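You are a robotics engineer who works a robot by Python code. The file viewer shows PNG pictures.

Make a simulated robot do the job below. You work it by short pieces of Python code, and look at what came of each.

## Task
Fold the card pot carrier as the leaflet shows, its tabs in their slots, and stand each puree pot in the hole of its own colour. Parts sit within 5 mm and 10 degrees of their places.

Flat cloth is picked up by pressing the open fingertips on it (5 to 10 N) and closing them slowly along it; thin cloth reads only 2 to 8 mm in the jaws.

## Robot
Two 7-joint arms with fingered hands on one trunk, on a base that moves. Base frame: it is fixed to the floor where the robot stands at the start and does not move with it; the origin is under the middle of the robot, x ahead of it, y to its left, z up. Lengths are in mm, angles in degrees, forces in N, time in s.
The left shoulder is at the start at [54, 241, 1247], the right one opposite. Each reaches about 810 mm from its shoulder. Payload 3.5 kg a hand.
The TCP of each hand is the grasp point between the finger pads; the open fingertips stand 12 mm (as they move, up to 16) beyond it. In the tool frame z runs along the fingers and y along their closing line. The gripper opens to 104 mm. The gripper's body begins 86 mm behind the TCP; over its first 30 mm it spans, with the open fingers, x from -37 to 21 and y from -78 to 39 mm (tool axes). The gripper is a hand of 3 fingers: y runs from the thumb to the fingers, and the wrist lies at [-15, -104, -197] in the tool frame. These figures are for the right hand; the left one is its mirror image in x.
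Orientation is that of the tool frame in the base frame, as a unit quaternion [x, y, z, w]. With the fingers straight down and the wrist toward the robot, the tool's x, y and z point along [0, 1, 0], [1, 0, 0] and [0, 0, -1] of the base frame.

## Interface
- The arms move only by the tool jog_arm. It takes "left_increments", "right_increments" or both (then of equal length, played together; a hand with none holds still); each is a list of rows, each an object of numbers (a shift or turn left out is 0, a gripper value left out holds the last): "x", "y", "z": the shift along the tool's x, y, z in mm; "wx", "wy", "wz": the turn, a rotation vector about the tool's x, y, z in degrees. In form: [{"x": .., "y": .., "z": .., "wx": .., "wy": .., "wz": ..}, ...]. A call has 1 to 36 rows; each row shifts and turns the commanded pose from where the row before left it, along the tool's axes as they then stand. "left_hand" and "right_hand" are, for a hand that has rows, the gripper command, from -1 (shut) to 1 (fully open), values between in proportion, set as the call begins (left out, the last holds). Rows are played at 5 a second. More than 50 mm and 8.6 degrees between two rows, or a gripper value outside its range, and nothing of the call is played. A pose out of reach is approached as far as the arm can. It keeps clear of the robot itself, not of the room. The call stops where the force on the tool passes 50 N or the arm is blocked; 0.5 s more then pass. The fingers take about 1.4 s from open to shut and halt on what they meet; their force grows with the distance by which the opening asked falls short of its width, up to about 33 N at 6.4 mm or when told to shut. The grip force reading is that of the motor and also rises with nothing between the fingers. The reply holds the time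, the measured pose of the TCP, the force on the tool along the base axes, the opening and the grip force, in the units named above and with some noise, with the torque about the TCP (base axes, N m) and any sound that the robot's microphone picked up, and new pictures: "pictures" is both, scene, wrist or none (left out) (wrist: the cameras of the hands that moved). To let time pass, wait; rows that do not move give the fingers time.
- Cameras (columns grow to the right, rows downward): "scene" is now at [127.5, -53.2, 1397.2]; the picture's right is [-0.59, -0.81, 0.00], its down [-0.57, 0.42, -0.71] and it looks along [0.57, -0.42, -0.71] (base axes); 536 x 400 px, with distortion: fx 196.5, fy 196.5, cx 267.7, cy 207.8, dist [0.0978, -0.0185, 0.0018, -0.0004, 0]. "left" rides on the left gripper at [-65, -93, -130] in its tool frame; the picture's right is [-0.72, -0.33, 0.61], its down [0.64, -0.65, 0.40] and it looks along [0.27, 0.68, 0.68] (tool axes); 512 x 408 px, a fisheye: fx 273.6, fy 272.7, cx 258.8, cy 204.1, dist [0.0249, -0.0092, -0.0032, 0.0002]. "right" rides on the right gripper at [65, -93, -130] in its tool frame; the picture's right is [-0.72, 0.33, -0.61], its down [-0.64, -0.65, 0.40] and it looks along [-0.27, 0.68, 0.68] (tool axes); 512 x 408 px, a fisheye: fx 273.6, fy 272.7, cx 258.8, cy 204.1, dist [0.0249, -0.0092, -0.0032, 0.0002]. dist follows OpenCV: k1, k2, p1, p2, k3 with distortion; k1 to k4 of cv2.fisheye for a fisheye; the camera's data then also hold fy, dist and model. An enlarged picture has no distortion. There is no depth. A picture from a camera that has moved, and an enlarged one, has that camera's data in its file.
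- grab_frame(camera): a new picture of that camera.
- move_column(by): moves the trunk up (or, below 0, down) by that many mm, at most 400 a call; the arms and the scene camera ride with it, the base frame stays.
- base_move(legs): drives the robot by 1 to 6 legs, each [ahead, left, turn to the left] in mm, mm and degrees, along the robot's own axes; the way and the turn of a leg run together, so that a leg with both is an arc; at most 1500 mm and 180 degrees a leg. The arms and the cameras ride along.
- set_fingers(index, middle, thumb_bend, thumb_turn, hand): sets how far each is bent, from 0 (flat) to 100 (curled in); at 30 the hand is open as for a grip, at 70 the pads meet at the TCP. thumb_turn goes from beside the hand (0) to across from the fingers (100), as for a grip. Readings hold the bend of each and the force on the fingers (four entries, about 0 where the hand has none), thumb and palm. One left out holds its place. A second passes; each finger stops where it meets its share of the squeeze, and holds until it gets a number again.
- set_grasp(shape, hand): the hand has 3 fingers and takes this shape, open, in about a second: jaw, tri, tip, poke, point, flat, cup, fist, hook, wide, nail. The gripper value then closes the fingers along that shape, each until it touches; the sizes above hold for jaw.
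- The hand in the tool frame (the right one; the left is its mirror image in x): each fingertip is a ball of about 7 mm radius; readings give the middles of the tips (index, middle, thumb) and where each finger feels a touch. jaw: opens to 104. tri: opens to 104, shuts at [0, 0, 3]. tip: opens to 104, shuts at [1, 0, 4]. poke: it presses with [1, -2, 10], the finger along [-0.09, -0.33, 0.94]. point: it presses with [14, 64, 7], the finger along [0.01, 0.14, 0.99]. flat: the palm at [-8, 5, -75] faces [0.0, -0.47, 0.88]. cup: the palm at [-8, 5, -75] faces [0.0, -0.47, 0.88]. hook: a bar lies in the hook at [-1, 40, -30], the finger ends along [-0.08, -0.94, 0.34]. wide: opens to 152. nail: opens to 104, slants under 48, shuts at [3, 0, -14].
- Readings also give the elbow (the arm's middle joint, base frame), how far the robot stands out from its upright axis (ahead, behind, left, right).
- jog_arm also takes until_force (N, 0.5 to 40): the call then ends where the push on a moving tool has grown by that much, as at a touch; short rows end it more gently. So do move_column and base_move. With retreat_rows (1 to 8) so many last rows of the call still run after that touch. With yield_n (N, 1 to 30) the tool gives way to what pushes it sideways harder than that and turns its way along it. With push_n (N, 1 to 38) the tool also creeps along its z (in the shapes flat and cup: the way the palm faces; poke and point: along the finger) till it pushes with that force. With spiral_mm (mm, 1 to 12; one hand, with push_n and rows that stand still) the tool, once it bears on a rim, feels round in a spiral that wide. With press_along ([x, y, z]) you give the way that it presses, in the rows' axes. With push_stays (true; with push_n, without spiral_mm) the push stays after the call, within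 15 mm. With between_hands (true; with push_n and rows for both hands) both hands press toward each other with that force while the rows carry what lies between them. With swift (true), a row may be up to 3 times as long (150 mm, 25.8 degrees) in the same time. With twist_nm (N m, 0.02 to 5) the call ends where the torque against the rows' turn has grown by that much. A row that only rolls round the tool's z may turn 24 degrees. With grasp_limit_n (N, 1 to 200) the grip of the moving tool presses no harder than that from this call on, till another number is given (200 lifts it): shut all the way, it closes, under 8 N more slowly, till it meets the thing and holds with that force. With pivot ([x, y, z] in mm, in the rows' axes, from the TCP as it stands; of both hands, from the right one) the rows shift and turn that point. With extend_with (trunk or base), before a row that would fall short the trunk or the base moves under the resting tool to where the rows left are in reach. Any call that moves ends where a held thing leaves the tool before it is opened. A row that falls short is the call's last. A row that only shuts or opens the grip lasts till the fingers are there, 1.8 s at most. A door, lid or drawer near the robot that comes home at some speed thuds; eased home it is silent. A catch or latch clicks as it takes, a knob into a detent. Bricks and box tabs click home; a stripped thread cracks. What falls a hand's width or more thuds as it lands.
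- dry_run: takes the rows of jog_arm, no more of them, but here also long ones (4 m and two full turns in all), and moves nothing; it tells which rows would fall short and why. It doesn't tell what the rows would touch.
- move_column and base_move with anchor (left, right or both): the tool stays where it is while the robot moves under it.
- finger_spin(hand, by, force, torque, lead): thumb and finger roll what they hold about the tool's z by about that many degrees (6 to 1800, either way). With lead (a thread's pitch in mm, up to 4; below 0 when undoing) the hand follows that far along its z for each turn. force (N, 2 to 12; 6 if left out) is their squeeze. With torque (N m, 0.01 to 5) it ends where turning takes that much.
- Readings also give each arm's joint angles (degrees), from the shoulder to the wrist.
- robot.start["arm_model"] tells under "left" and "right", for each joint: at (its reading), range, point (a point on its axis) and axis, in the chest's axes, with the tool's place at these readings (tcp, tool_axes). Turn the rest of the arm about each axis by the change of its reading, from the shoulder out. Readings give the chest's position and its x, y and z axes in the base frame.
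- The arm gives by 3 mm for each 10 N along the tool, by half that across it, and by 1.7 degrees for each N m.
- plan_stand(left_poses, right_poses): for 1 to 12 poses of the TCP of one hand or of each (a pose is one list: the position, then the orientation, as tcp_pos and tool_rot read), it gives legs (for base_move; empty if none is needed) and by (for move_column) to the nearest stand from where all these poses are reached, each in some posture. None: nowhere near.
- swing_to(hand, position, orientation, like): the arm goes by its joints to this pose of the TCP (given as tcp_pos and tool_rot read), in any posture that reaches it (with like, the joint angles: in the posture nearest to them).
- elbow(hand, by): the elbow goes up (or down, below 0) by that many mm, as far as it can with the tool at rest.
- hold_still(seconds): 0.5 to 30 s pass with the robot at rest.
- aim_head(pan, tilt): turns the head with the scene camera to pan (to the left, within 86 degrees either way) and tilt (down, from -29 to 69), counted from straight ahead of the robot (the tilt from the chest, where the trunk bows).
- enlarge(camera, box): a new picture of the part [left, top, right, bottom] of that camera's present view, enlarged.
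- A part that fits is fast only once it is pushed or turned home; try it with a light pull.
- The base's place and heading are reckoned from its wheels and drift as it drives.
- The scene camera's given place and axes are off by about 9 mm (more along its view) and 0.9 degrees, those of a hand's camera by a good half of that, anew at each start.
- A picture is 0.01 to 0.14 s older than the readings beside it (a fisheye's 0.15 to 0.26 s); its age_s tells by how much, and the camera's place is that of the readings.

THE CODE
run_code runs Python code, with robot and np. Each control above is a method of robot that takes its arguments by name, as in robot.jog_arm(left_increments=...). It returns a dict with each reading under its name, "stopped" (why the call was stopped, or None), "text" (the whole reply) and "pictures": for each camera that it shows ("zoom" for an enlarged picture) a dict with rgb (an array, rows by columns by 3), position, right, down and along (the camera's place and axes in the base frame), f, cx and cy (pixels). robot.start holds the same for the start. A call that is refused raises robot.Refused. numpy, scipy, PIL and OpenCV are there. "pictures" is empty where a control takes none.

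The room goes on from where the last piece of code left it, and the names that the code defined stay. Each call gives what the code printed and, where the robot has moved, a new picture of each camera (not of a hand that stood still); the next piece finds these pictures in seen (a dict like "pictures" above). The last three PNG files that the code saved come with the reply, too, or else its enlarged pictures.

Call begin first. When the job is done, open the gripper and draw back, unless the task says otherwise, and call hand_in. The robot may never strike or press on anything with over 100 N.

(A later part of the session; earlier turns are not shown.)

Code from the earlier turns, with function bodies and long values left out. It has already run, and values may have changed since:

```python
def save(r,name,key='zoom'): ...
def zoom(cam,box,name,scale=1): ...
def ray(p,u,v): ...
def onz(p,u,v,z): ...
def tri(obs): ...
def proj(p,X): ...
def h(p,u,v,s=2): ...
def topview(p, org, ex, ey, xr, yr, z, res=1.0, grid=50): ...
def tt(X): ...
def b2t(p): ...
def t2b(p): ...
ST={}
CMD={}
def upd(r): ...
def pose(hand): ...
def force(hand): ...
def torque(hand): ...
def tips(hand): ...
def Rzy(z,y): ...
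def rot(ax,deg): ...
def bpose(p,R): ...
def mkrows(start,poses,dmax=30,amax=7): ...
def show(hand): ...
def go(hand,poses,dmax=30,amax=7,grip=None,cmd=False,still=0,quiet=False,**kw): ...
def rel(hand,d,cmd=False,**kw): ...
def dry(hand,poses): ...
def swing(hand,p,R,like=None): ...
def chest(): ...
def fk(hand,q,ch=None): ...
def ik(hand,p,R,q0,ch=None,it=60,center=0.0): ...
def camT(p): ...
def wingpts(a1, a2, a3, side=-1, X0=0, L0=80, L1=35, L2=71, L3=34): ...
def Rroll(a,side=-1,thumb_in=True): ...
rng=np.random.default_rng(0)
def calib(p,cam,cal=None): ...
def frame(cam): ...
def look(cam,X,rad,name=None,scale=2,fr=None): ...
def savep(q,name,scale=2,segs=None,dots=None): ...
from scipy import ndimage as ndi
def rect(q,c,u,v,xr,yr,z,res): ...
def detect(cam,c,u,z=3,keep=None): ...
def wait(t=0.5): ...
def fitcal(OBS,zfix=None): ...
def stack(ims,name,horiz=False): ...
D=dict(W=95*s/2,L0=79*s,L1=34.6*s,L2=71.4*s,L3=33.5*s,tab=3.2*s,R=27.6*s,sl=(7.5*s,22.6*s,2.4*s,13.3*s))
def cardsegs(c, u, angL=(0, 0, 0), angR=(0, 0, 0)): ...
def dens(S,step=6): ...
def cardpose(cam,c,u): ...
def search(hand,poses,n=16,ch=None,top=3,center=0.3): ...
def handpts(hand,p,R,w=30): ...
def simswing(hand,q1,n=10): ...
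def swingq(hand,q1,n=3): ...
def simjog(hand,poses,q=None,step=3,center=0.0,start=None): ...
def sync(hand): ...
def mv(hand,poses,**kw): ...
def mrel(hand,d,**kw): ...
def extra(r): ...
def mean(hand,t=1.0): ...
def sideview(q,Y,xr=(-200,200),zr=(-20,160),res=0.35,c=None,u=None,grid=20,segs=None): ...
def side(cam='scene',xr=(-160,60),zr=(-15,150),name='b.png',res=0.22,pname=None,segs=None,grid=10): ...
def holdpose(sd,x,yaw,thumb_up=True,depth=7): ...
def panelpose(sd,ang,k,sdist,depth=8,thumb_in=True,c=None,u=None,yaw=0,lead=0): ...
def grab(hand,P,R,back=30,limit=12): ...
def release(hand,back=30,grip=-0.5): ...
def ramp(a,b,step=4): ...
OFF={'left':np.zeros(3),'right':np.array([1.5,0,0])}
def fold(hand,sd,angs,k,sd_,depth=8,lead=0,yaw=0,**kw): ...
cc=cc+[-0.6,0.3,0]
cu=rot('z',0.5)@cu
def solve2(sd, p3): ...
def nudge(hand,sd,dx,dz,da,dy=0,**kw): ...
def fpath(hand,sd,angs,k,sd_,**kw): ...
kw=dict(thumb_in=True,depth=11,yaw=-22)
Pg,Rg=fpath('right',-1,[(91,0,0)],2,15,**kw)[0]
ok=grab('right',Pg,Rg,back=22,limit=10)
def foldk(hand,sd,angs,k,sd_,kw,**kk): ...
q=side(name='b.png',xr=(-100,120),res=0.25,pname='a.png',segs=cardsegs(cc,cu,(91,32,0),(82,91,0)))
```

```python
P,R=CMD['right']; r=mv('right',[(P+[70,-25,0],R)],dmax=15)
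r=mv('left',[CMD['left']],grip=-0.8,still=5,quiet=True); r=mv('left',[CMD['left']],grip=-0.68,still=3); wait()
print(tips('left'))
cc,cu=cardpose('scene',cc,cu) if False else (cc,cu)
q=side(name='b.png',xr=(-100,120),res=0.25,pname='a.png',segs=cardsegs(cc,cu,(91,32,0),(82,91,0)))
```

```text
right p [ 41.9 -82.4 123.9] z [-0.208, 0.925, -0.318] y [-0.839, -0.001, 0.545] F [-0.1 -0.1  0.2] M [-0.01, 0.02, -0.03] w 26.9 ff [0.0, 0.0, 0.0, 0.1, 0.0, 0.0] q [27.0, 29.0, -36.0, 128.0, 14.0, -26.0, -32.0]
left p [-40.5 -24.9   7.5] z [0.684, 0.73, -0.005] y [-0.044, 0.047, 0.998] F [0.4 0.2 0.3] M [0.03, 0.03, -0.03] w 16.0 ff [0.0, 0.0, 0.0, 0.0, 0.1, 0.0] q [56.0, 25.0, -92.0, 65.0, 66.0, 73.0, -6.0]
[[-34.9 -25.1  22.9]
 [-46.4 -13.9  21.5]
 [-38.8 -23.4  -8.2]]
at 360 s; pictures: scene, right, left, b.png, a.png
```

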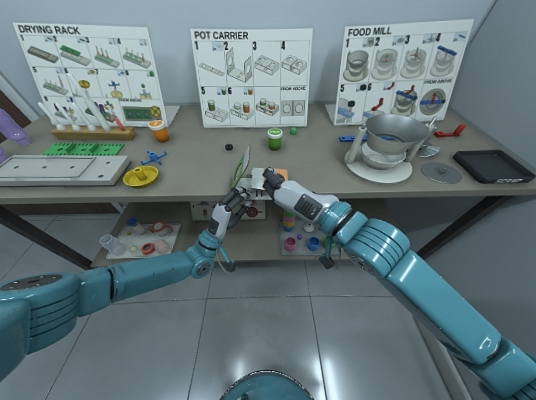

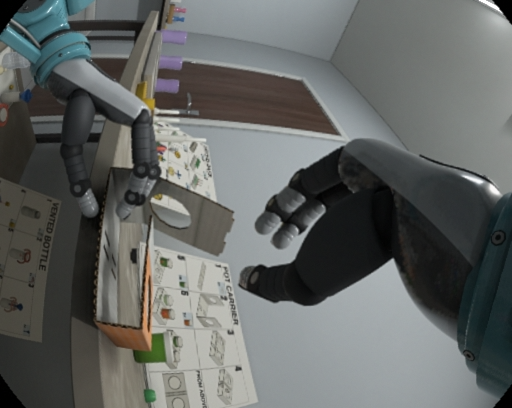

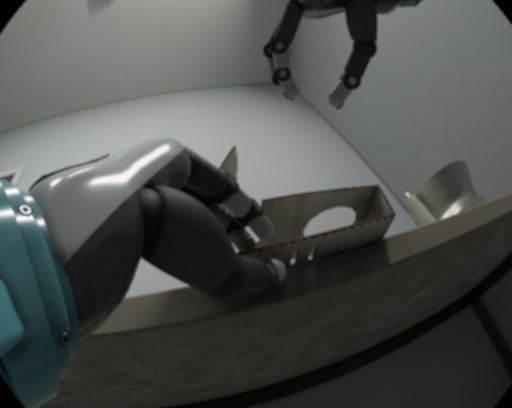

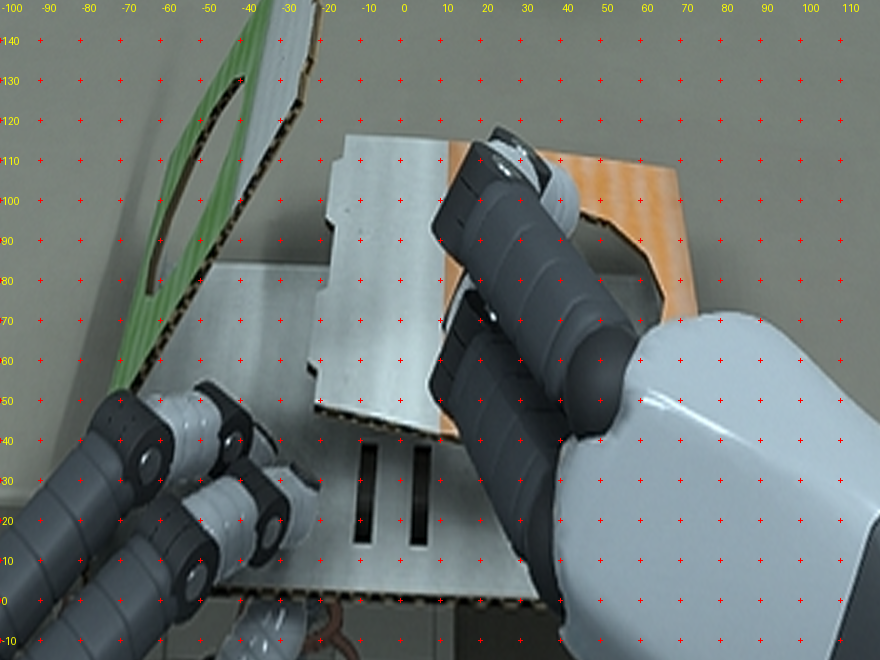

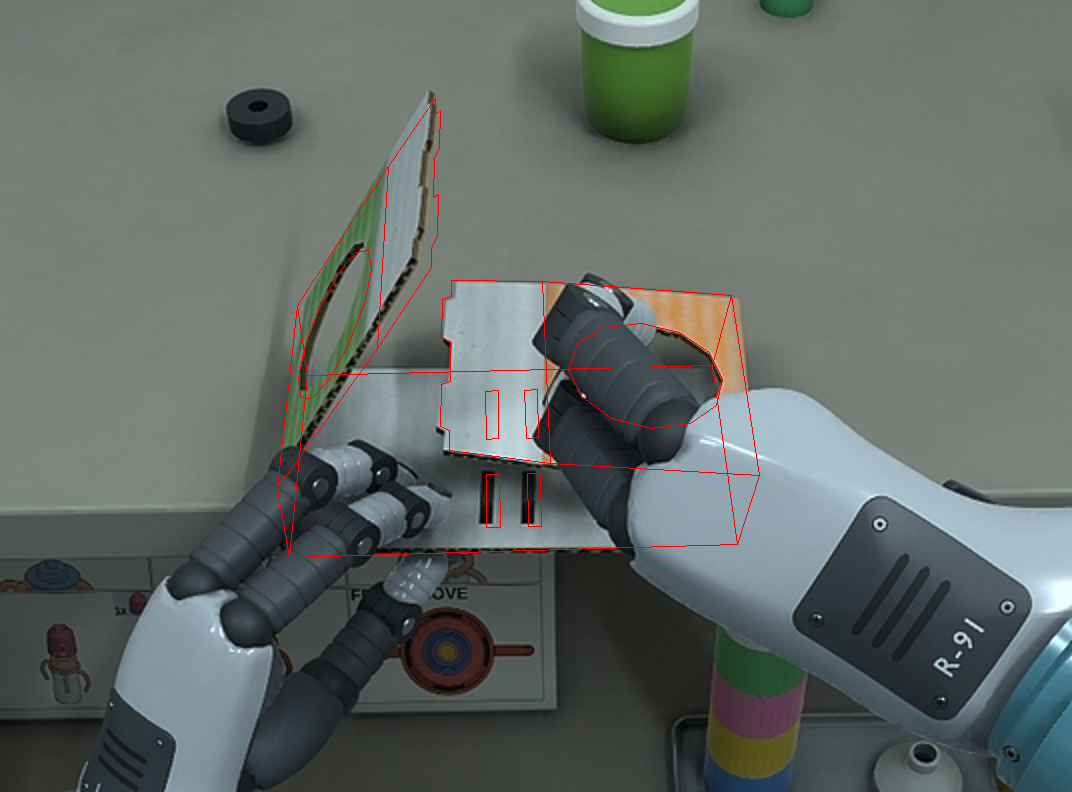

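```python
def basefit(c=None,u=None,cam='scene',q=None,verbose=True):
    c=cc if c is None else c; u=cu if u is None else u; v=np.cross([0,0,1],u)
    q=q or look(cam,c-20*v,95); res=0.2; xr=(-80,80); yr=(-60,45)
    im=rect(q,c,u,v,xr,yr,c[2],res); g=ndi.gaussian_filter(im.mean(2),1)
    pts=[]
    for i in range(10,g.shape[1]-10,5):
        col=g[:,i]; j0=int((yr[1]+D['W'])/res); js=np.arange(j0-35,j0+35)
        d=(col[js-4]-col[js+4])/(col[js-4]+10); j=js[d.argmax()]
        if d.max()>0.4 and col[j-4]>60:
            lv=(col[j-6]+col[j+4])/2; k=j-6+np.argmax(col[j-6:j+6]<lv); pts.append((xr[0]+i*res,yr[1]-(k-0.5)*res))
    pts=np.array(pts); best=None
    for t in range(300):
        a,b=pts[rng.choice(len(pts),2,replace=False)]
        if abs(a[0]-b[0])<15: continue
        m=(b[1]-a[1])/(b[0]-a[0]); inl=np.abs(pts[:,1]-a[1]-m*(pts[:,0]-a[0]))<0.35
        if abs(m)<0.2 and (best is None or inl.sum()>best.sum()): best=inl
    m,b=np.polyfit(pts[best,0],pts[best,1],1)
    loc=ndi.uniform_filter(g,60); mask=g<0.6*loc; lab,n=ndi.label(mask); xs=[]
    for i in range(1,n+1):
        yy,xx=np.nonzero(lab==i); x=xr[0]+xx.mean()*res; y=yr[1]-yy.mean()*res
        if len(xx)*res*res>25 and 3<np.ptp(xx)*res<7.5 and np.ptp(yy)*res>8 and abs(abs(x)-7.3)<5.5 and -38<y<-8: xs.append(x+m*y-np.sign(x)*D['sl'][0])
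    dx=np.mean(xs) if xs else 0.
    th=np.arctan(m); cn=c+dx*u+(b+m*dx+D['W'])*v; un=rot('z',np.degrees(th))@u
    if verbose: print('base',cn,'yaw',round(np.degrees(np.arctan2(un[1],un[0])),2),'slots',np.round(xs,1),'edge pts',best.sum(),'span',np.ptp(pts[best,0]))
    return cn,un
P,R=CMD['left']
r=mv('left',[(P+[0,-3,0],R)],dmax=1,quiet=True)
c_,u_=basefit()
cc,cu=c_,u_
Ph,Rhh=holdpose(-1,42,28,False,depth=7); Ph[2]=P[2]; Rhh=Rhh@rot('z',-3)
print(P,Ph)
r=mv('left',[((P+Ph)/2+[2,-4,0],Rhh),(Ph,Rhh)],dmax=1.5,amax=2); wait(); cc,cu=basefit()
r=mv('left',[CMD['left']],grip=-0.85,still=2,quiet=True)
r=mv('left',[CMD['left']],grip=-1,grasp_limit_n=18,still=5); mean('left'); cc,cu=basefit()
q=side(name='b.png',xr=(-100,120),res=0.25,pname='a.png',segs=cardsegs(cc,cu,(91,32,0),(82,91,0)))
q=look('right',cc+[-45,-46,15],50); savep(q,'c.png',2);
```

```text
base [-9.  13.8  8.3] yaw -1.24 slots [-1.5 -1.5] edge pts 68 span 78.0
[-37.8 -25.4   9.4] [-51.9 -24.5   9.4]
left p [-54.6 -22.9   7. ] z [0.487, 0.874, -0.003] y [-0.045, 0.028, 0.999] F [-0.6 -0.6  0.1] M [-0.03, 0.03, 0.04] w 16.0 ff [0.1, 0.0, 0.0, 0.0, 0.1, 0.1] q [49.0, 25.0, -85.0, 71.0, 72.0, 73.0, -23.0]
base [-10.   14.2   8.3] yaw -2.68 slots [-1. -1.] edge pts 75 span 114.0
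left p [-54.2 -23.2   7.1] z [0.486, 0.874, -0.002] y [-0.044, 0.027, 0.999] F [ 0.2 -0.   0.2] M [0.04, -0.04, 0.03] w 0.1 ff [12.7, 5.8, 0.0, 0.0, 18.2, 0.0] q [49.0, 25.0, -85.0, 71.0, 72.0, 73.0, -23.0]
left mean F [0.05, 0.1, 0.54] M [0.01, -0.05, -0.01] touch [[-9.6, -0.6, 4.2], [10.7, 0.9, 4.0], [-1.6, -2.9, 2.4]]
base [-7.9 11.9  8.3] yaw -4.5 slots [2.2] edge pts 84 span 114.0
at 369 s; pictures: scene, left, b.png, a.png, c.png
```

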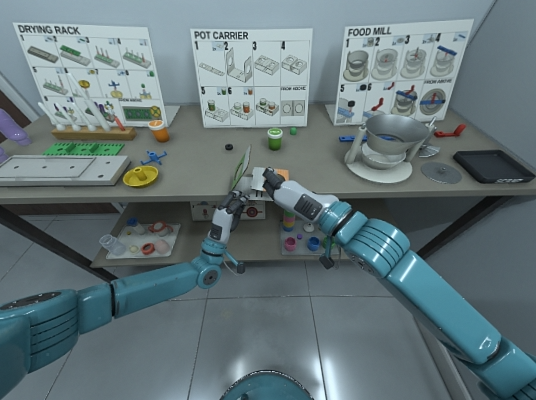

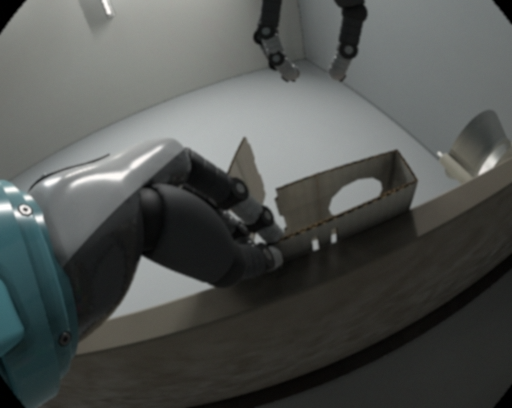

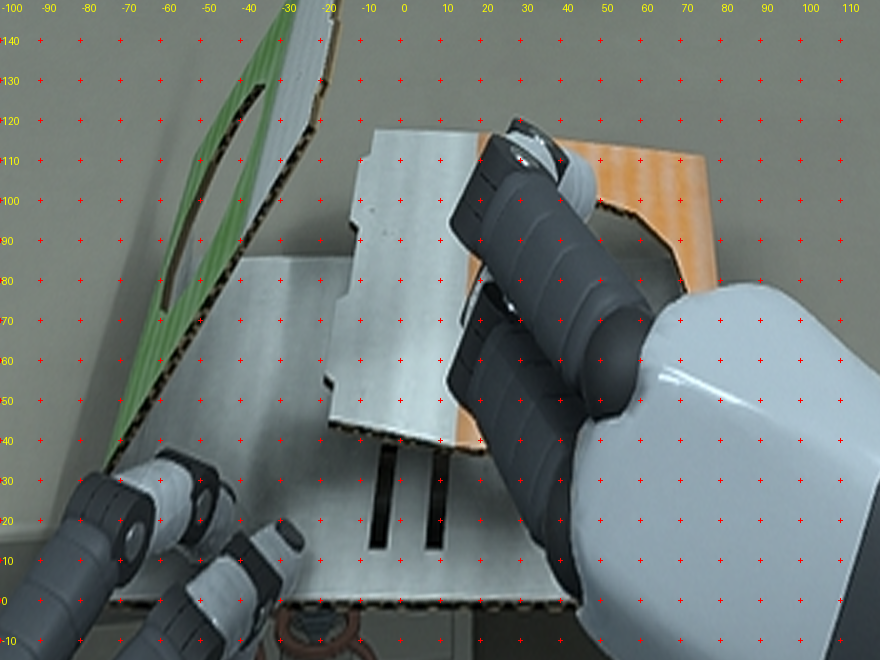

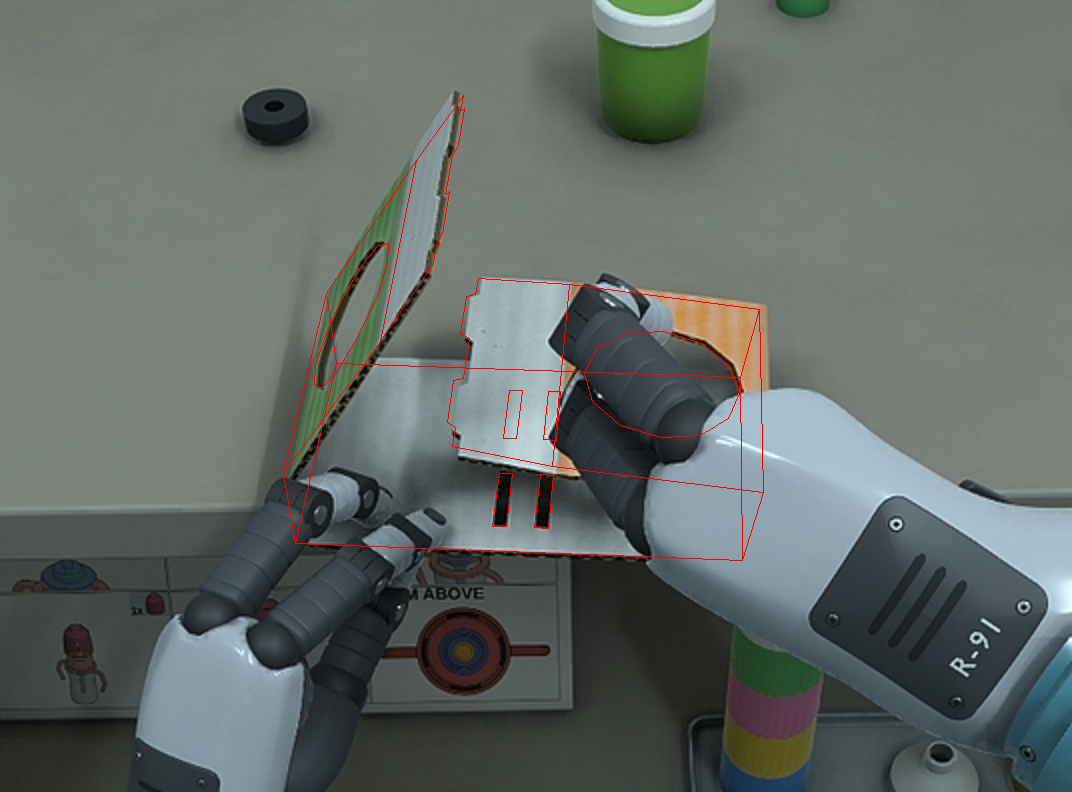

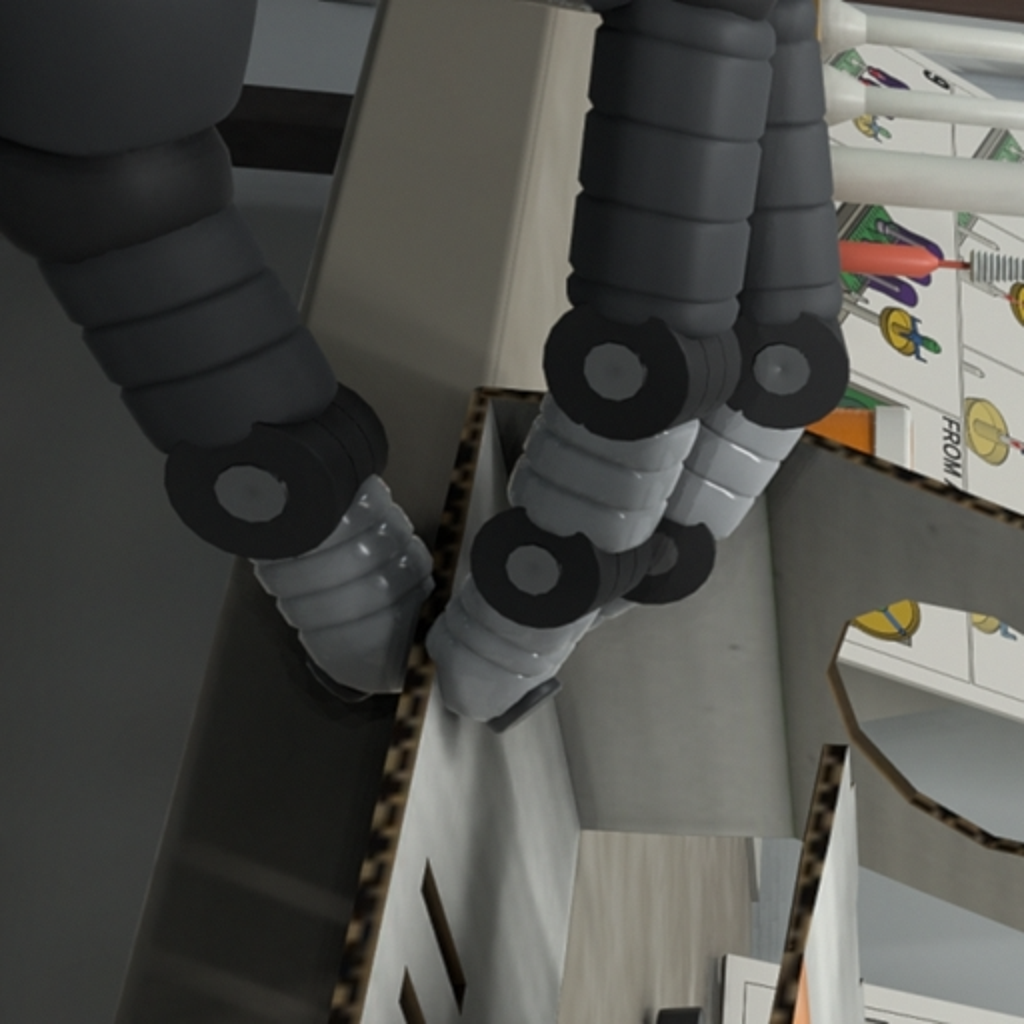

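```python
CAPS=[((6,7,4),(7,17,-11),7.5),((7,17,-11),(9,30,-32),8.5),((9,30,-32),(12,32,-85),10),
      ((-11,7,4),(-12,17,-11),7.5),((-12,17,-11),(-14,30,-32),8.5),((-14,30,-32),(-17,32,-85),10),
      ((0,-8,3),(0,-14,-13),8),((0,-14,-13),(0,-24,-42),10),((0,-27,-55),(-2,-38,-100),18),
      ((-4,20,-92),(-10,-35,-135),26),((-15,-58,-143),(-15,-104,-197),42),((68,-103,-140),(69,-105,-142),26),((20,-75,-165),(68,-103,-145),10)]
NM=['i3','i2','i1','m3','m2','m1','t3','t2','t1','palm','flange','cam','brk']
def spheres(hand,P,R):
    m=np.array([-1,1,1]) if hand=='left' else np.ones(3); X=[];r=[];n=[]
    for (a,b,rr),nm in zip(CAPS,NM):
        for t in np.linspace(0,1,7): X.append((np.array(a)*(1-t)+np.array(b)*t)*m); r.append(rr); n.append(nm)
    return np.array(X)@R.T+P,np.array(r),n
def gap(PL,PR):
    a,ra,na=spheres('left',*PL); b,rb,nb=spheres('right',*PR)
    d=np.linalg.norm(a[:,None]-b[None],axis=2)-ra[:,None]-rb[None]; i,j=np.unravel_index(d.argmin(),d.shape); return round(d.min()),na[i],nb[j]
c0=np.array([-8,12,8.3]);u0=np.array([1.,0,0]); cs,us=cc,cu; cc,cu=c0,u0
for x,yaw,tu in ((55,0,True),(52,10,True),(48,20,True),(42,45,True),(42,28,False)):
    H=holdpose(-1,x,yaw,tu,depth=9); print(x,yaw,tu)
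    print('  B',[gap(H,panelpose(-1,(91,a,0),2,15,depth=11,yaw=-22)) for a in (32,60,88)])
    for tl in (0,12,25):
        print('  C',tl,[gap(H,panelpose(1,a,2,18,depth=10,yaw=tl)) for a in ((82,91,0),(75,88,30),(70,85,60),(70,85,130),(90,90,90))])
    if tu:
        q,e=ik('left',*H,[20,-2,-28,113,157,74,27],center=0.3); print('  ',q,e)
cc,cu=cs,us
```

```text
55 0 True
  B [(25, 'flange', 'cam'), (31, 'flange', 'palm'), (38, 'flange', 'palm')]
  C 0 [(-12, 'flange', 'palm'), (-7, 'flange', 'palm'), (-2, 'flange', 'palm'), (6, 'flange', 'palm'), (-8, 'palm', 'palm')]
  C 12 [(9, 'flange', 'palm'), (12, 'flange', 'palm'), (15, 'flange', 'palm'), (3, 'flange', 'palm'), (-5, 'flange', 'palm')]
  C 25 [(27, 'palm', 'cam'), (34, 'flange', 'palm'), (34, 'flange', 'palm'), (9, 'flange', 'palm'), (-1, 'flange', 'palm')]
   [ 21.7  -7.5 -31.5 107.8 151.5  73.1  29.3] 0.00040974929780660685
52 10 True
  B [(44, 'flange', 'palm'), (48, 'flange', 'palm'), (43, 'm3', 't3')]
  C 0 [(5, 'flange', 'palm'), (11, 'flange', 'palm'), (16, 'flange', 'palm'), (22, 'flange', 'palm'), (6, 'palm', 'palm')]
  C 12 [(16, 'palm', 'cam'), (31, 'flange', 'palm'), (32, 'flange', 'palm'), (19, 'flange', 'palm'), (9, 'flange', 'palm')]
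  C 25 [(33, 'palm', 'cam'), (46, 't2', 'i3'), (51, 'flange', 'i1'), (23, 'flange', 'palm'), (10, 't1', 'i1')]
   [ 21.6  -2.  -30.  111.6 164.   70.6  20.8] 0.002116587253815959
48 20 True
  B [(53, 'flange', 'palm'), (59, 't2', 't3'), (40, 'm3', 't3')]
  C 0 [(7, 'palm', 'cam'), (25, 'palm', 'cam'), (31, 'flange', 'palm'), (38, 'flange', 'palm'), (15, 'm2', 'i1')]
  C 12 [(21, 'palm', 'cam'), (44, 't3', 't3'), (47, 'flange', 'palm'), (34, 'flange', 'palm'), (15, 't2', 'i1')]
  C 25 [(33, 't3', 't3'), (43, 't3', 't3'), (50, 't2', 'i3'), (36, 'flange', 'palm'), (15, 't2', 'i1')]
   [ 13.8 -21.8  -9.8 113.8 164.   66.1 -18.7] 0.2079798418361705
42 45 True
  B [(69, 't1', 'i2'), (56, 't3', 't3'), (35, 't3', 't3')]
  C 0 [(24, 't3', 't2'), (36, 't3', 't2'), (46, 't3', 'i3'), (38, 'm3', 'i1'), (10, 'm3', 'i2')]
  C 12 [(26, 't3', 't2'), (38, 't3', 't3'), (45, 't3', 'i3'), (41, 't2', 'i1'), (13, 'm3', 'i2')]
  C 25 [(27, 't3', 't3'), (37, 't3', 't3'), (45, 't3', 'i3'), (42, 't2', 'i1'), (15, 'm3', 'i2')]
   [ 26.4 -23.   18.9 120.  164.   94.8 -63.6] 1.161737870436998
42 28 False
  B [(62, 'i1', 't2'), (50, 'i2', 't2'), (5, 'cam', 'cam')]
  C 0 [(-26, 'flange', 'cam'), (-15, 'cam', 'cam'), (18, 'cam', 'cam'), (30, 'i2', 'i1'), (6, 'i2', 'm1')]
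  C 12 [(-4, 'cam', 'cam'), (3, 'cam', 'cam'), (40, 'i1', 'i1'), (30, 'i2', 'i1'), (7, 'i2', 'i1')]
  C 25 [(-1, 'cam', 'cam'), (34, 'cam', 'cam'), (41, 'i2', 'i3'), (30, 'i1', 'i1'), (6, 'i2', 'i1')]
at 369 s; pictures: none, as the robot has not moved
```

```python
P,R=CMD['left']
r=mv('left',[(P+[0,-1.5,0.5],rot('z',3.5)@R)],dmax=0.5,amax=0.7); wait(); cc,cu=basefit(u=rot('z',3.5)@cu)
r=mv('left',[CMD['left']],grip=-0.85,still=4,quiet=True)
P,R=CMD['left']; r=mv('left',[(P-12*R[:,2],R)],dmax=2,quiet=True); r=mv('left',[(P-45*R[:,2],R)],dmax=6); wait(); cc,cu=basefit()
Pr,Rr=CMD['right']; r=mv('right',[(Pr+[110,0,0],Rr)],dmax=20)
Ph,Rhh=holdpose(-1,52,10,True,depth=10)
tg=[([-90,-80,30],Rroll(150)),([-110,-80,30],Rroll(90)),([-80,-75,10],Rroll(20)),(Ph-35*Rhh[:,2],Rhh)]
dry('left',tg+[(Ph,Rhh)])
```

```text
left p [-54.6 -25.3   9. ] z [0.435, 0.901, -0.004] y [-0.044, 0.026, 0.999] F [-0.1  0.4 -0.6] M [0.02, 0.03, -0.02] w 0.1 ff [10.3, 6.0, 0.1, 0.0, 16.2, 0.0] q [49.0, 24.0, -85.0, 73.0, 74.0, 74.0, -29.0]
base [-7.8 18.7  8.3] yaw 2.44 slots [] edge pts 55 span 91.0
left p [-74.8 -67.    9. ] z [0.432, 0.902, -0.005] y [-0.044, 0.027, 0.999] F [ 0.3 -0.7 -0.4] M [0.0, 0.02, 0.0] w 5.9 ff [0.1, 0.1, 0.1, 0.0, 0.1, 0.0] q [44.0, 31.0, -85.0, 83.0, 73.0, 76.0, -33.0]
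base [-7.8 19.8  8.3] yaw 1.53 slots [] edge pts 49 span 50.0
right p [153.5 -80.4 123.8] z [-0.208, 0.924, -0.32] y [-0.839, -0.001, 0.544] F [ 0.8  0.5 -0.1] M [0.05, 0.02, 0.01] w 26.9 ff [0.0, 0.1, 0.0, 0.0, 0.1, 0.0] q [22.0, 53.0, -28.0, 128.0, 26.0, -8.0, -25.0]
every row is in reach
left fingertips at the last pose, as now bent (base frame): [[414.0, -331.0, 813.0], [406.0, -345.0, 812.0], [411.0, -335.0, 833.0]]
at 378 s; pictures: scene, right, left, 602_zoom.png, 608_zoom.png
```

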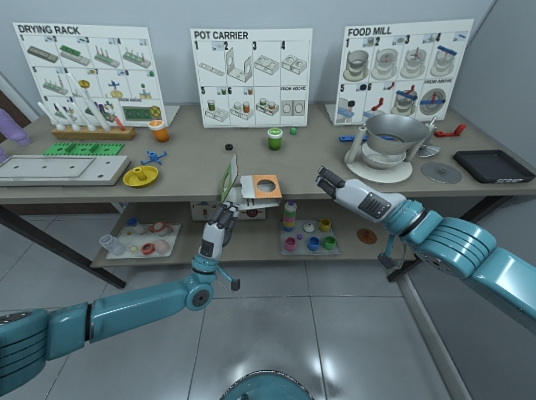

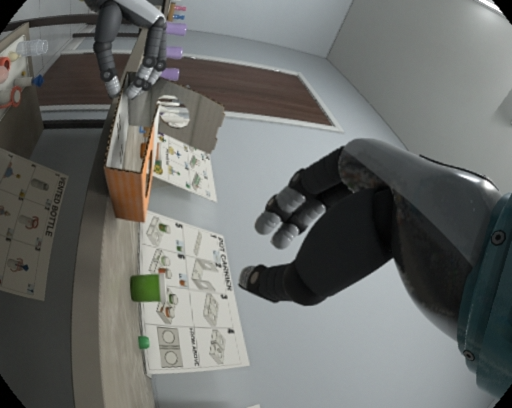

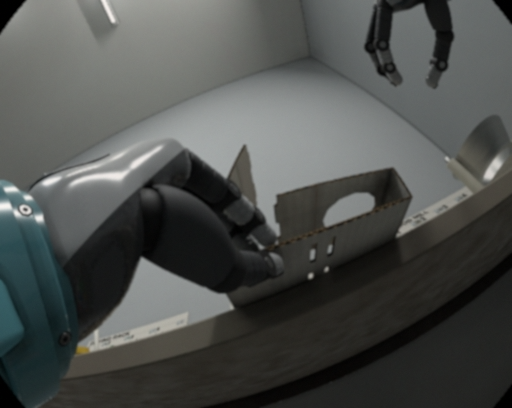

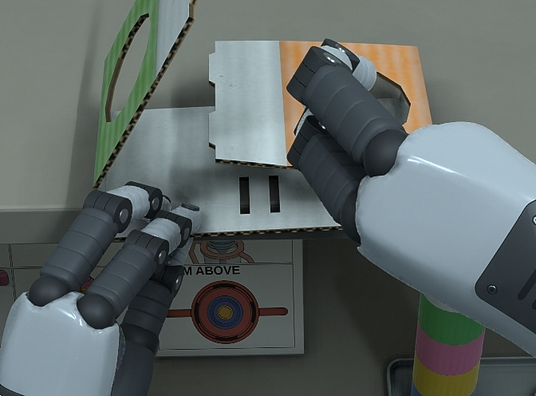

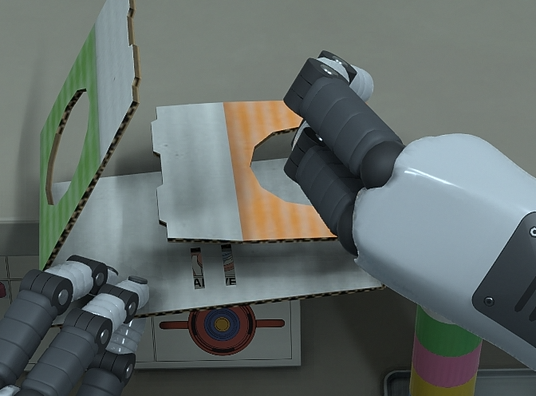

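```python
show('left'); print(tips('left'))
Pl=pose('left')[0]
q=look('scene',Pl+[60,30,10],110); savep(q,'a.png',2,dots=tips('left')); qs_=q
q=look('left',Pl,40); savep(q,'b.png',2);
q=look('right',Pl+[30,10,5],60); savep(q,'c.png',2);
```

```text
left p [-74.6 -66.5   9.2] z [0.436, 0.9, -0.003] y [-0.044, 0.025, 0.999] F [-0.6 -0.3  0.4] M [0.01, 0.01, 0.0] w 5.9 ff [0.0, 0.0, 0.0, 0.0, 0.1, 0.0] q [44.0, 31.0, -85.0, 83.0, 73.0, 76.0, -33.0]
[[-68.4 -65.1  18.7]
 [-82.9 -57.4  18.9]
 [-72.9 -64.3  -2.6]]
at 378 s; pictures: a.png, b.png, c.png
```

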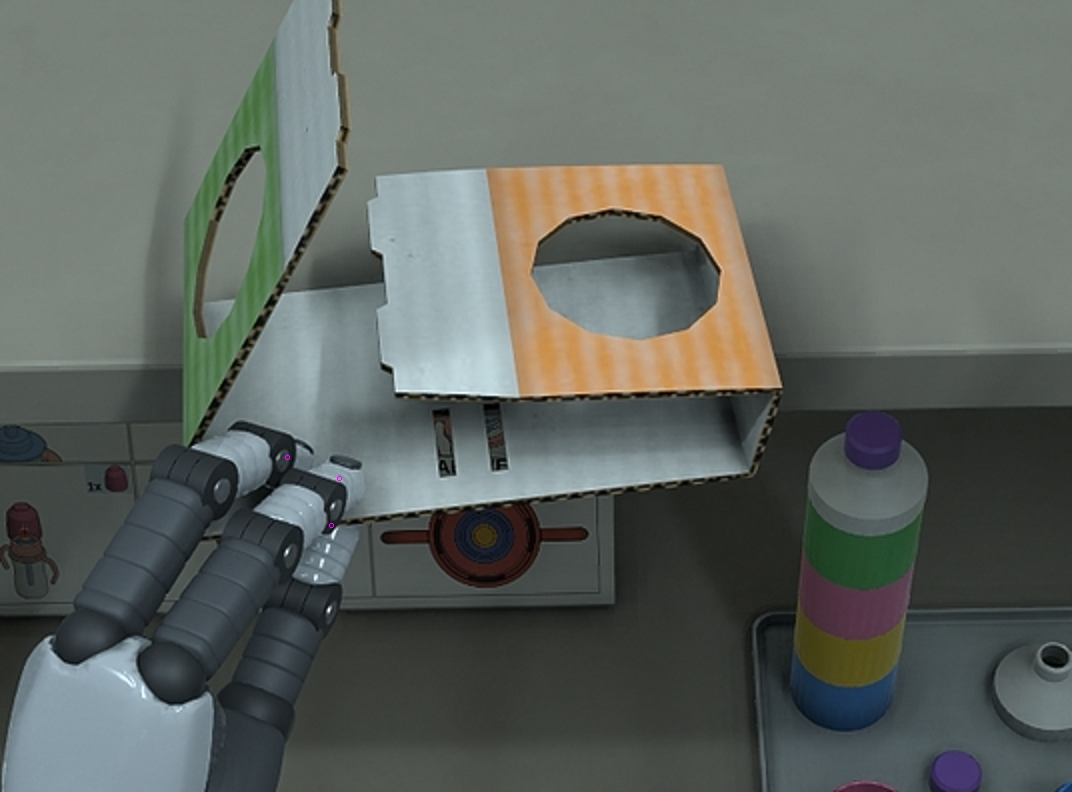

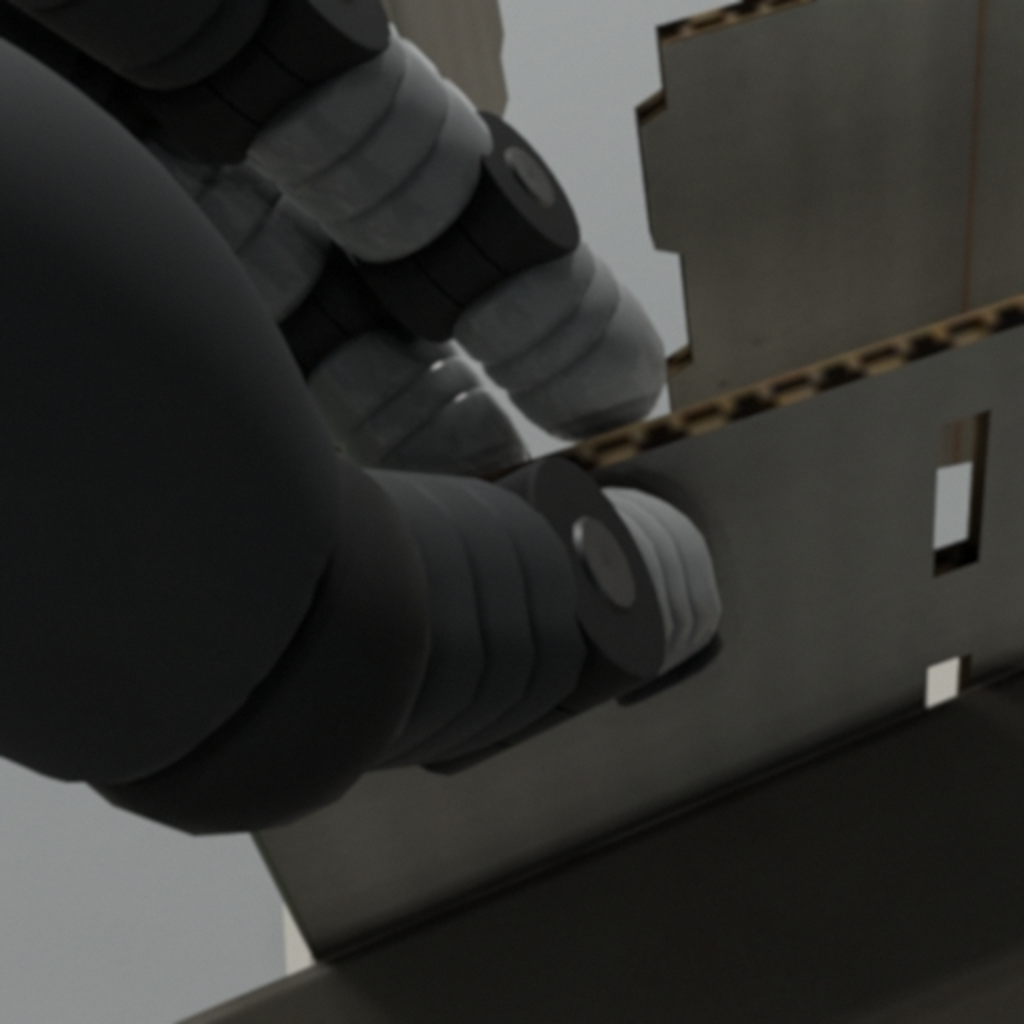

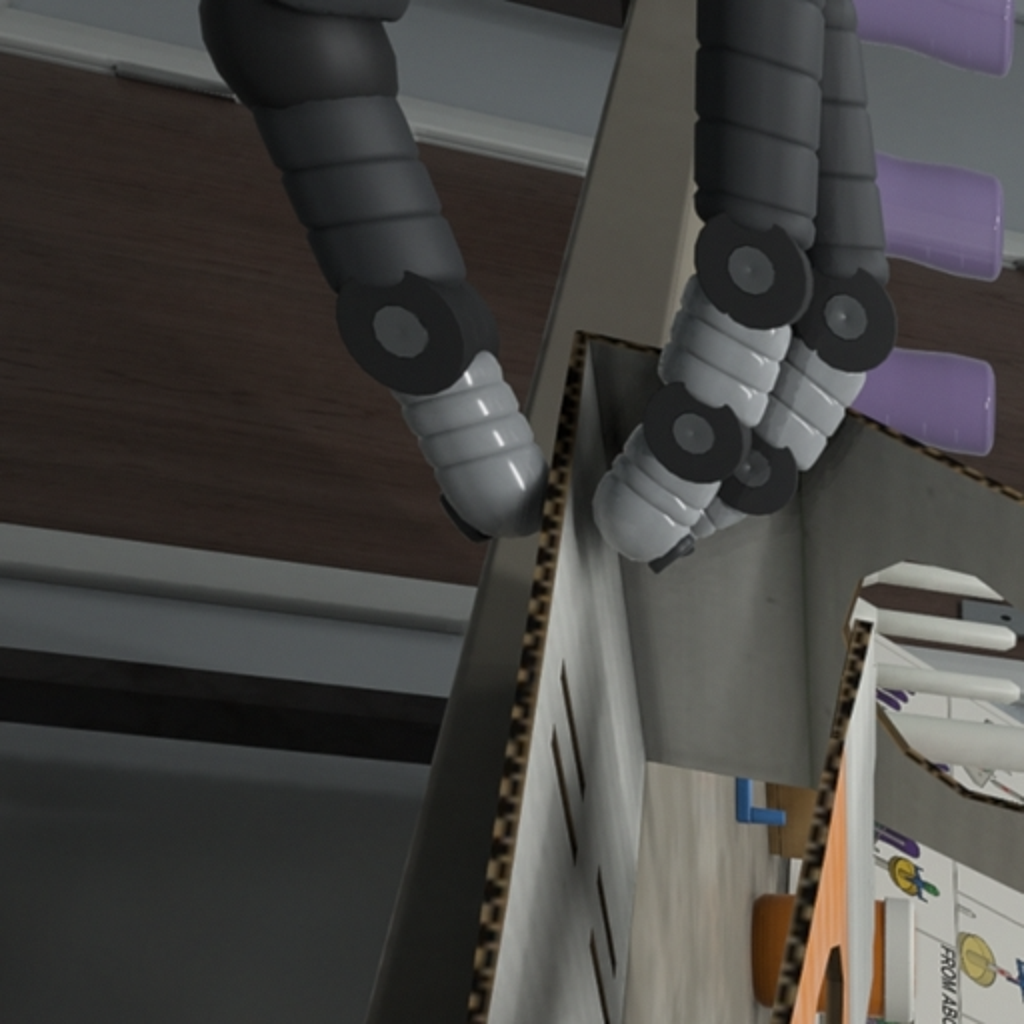

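```python
P,R=CMD['left']
r=mv('left',[(P+22*R[:,2],R)],dmax=1.5); wait()
q=look('scene',[-10,10,20],120); savep(q,'a.png',2,dots=tips('left'))
r=mv('left',[(P+43*R[:,2],R)],dmax=1.5); wait()
q=look('scene',[-10,10,20],120); savep(q,'b.png',2,dots=tips('left'))
topview(q,(0,0),(1,0),(0,1),(-120,120),(-70,90),8.3,res=0.25,grid=10).save('c.png')
print(ST['left_bend'])
```

```text
left p [-63.2 -47.4   8.7] z [0.431, 0.902, -0.005] y [-0.043, 0.026, 0.999] F [ 0.3 -0.6 -0.7] M [0.01, -0.03, 0.05] w 5.9 ff [0.0, 0.0, 0.0, 0.1, 0.2, 0.0] q [46.0, 28.0, -84.0, 78.0, 73.0, 74.0, -31.0]
left p [-55.3 -26.9  10.3] z [0.436, 0.9, -0.003] y [-0.044, 0.025, 0.999] F [-0.6 -0.4 -0.8] M [0.01, 0.02, 0.01] w 7.3 ff [0.0, 0.1, 0.1, 0.0, 0.1, 0.1] q [48.0, 25.0, -85.0, 73.0, 74.0, 74.0, -29.0]
[67.0, 68.0, 67.0, 100.0]
at 386 s; pictures: scene, left, a.png, b.png, c.png
```

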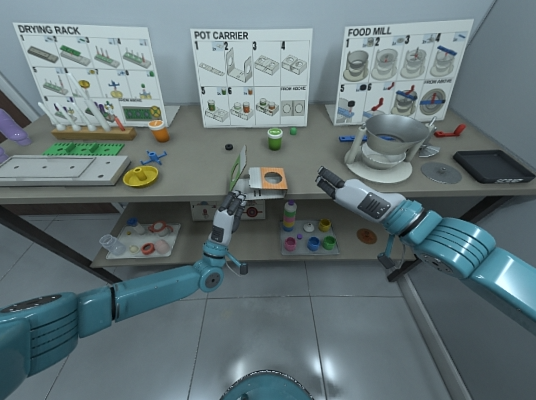

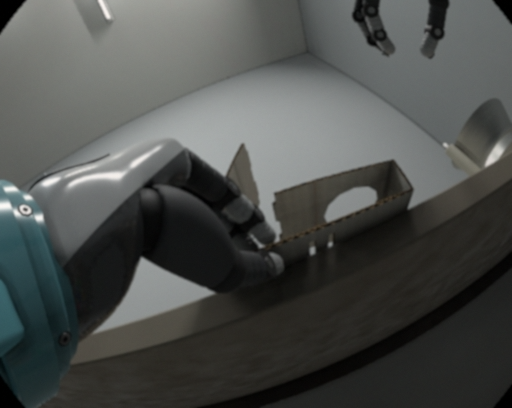

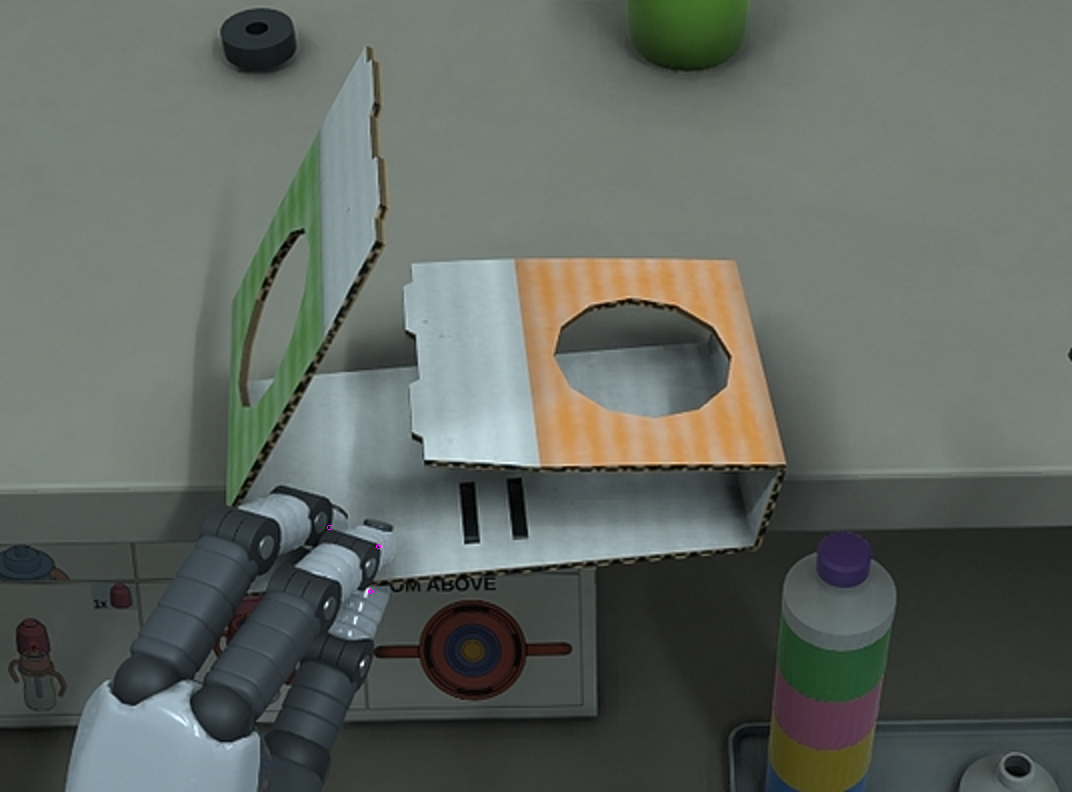

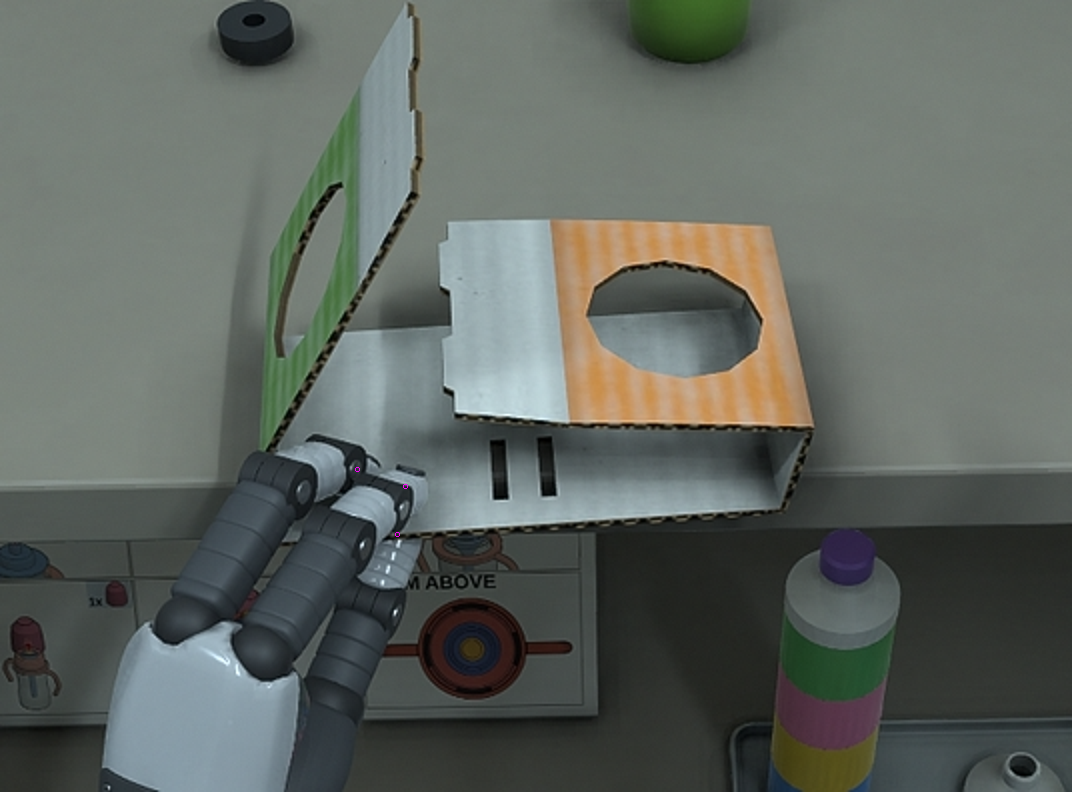

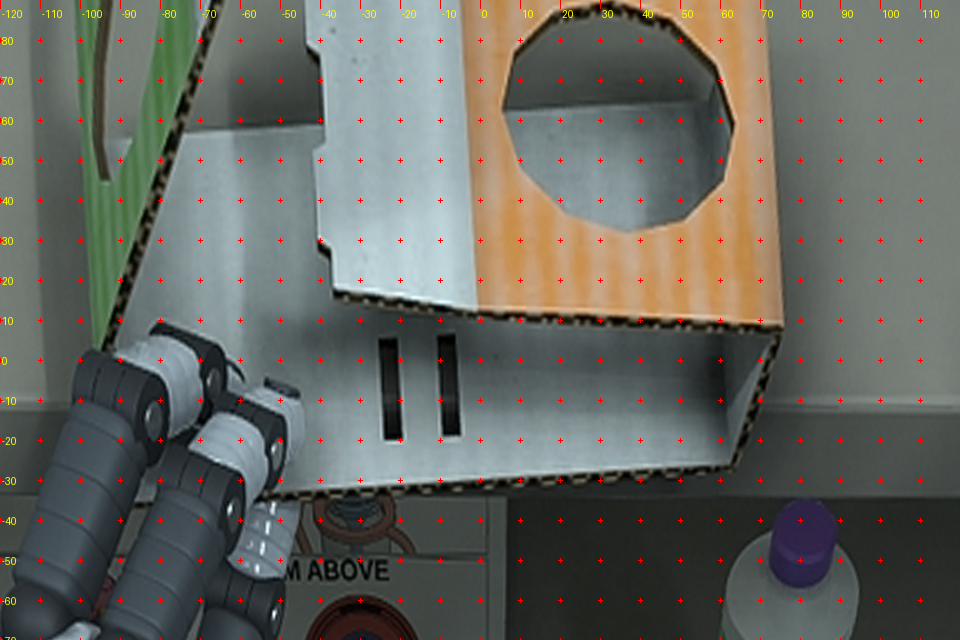

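```python
r=upd(robot.set_fingers(hand='left',thumb_bend=54)); extra(r); wait(); print(tips('left'),ST['left_bend'])
cc=np.array([-16.5,15,8.3]); cu=rot('z',3.3)@np.array([1.,0,0]); cc,cu=basefit()
sync('left'); P,R=CMD['left']
r=mv('left',[(P+[1,-8,0],R)],dmax=1.5); wait(); cc,cu=basefit()
q=look('scene',[-10,10,20],120); savep(q,'b.png',2,dots=tips('left'),segs=cardsegs(cc,cu,(91,32,0),(82,91,0)));
```

```text
[[-49.3 -25.   20. ]
 [-63.8 -17.9  20. ]
 [-55.3 -25.1 -17.9]] [67.0, 68.0, 58.0, 100.0]
base [-16.6  14.5   8.3] yaw 3.65 slots [-0.1 -0.1] edge pts 114 span 148.0
left p [-54.7 -34.1  10.7] z [0.436, 0.9, -0.004] y [-0.045, 0.027, 0.999] F [ 0.1 -0.6  0. ] M [-0.03, 0.01, 0.0] w 24.1 ff [0.1, 0.0, 0.0, 0.0, 0.1, 0.0] q [48.0, 26.0, -84.0, 75.0, 74.0, 74.0, -30.0]
base [-16.5  14.5   8.3] yaw 3.6 slots [0.1 0. ] edge pts 114 span 146.0
at 389 s; pictures: scene, left, b.png
```

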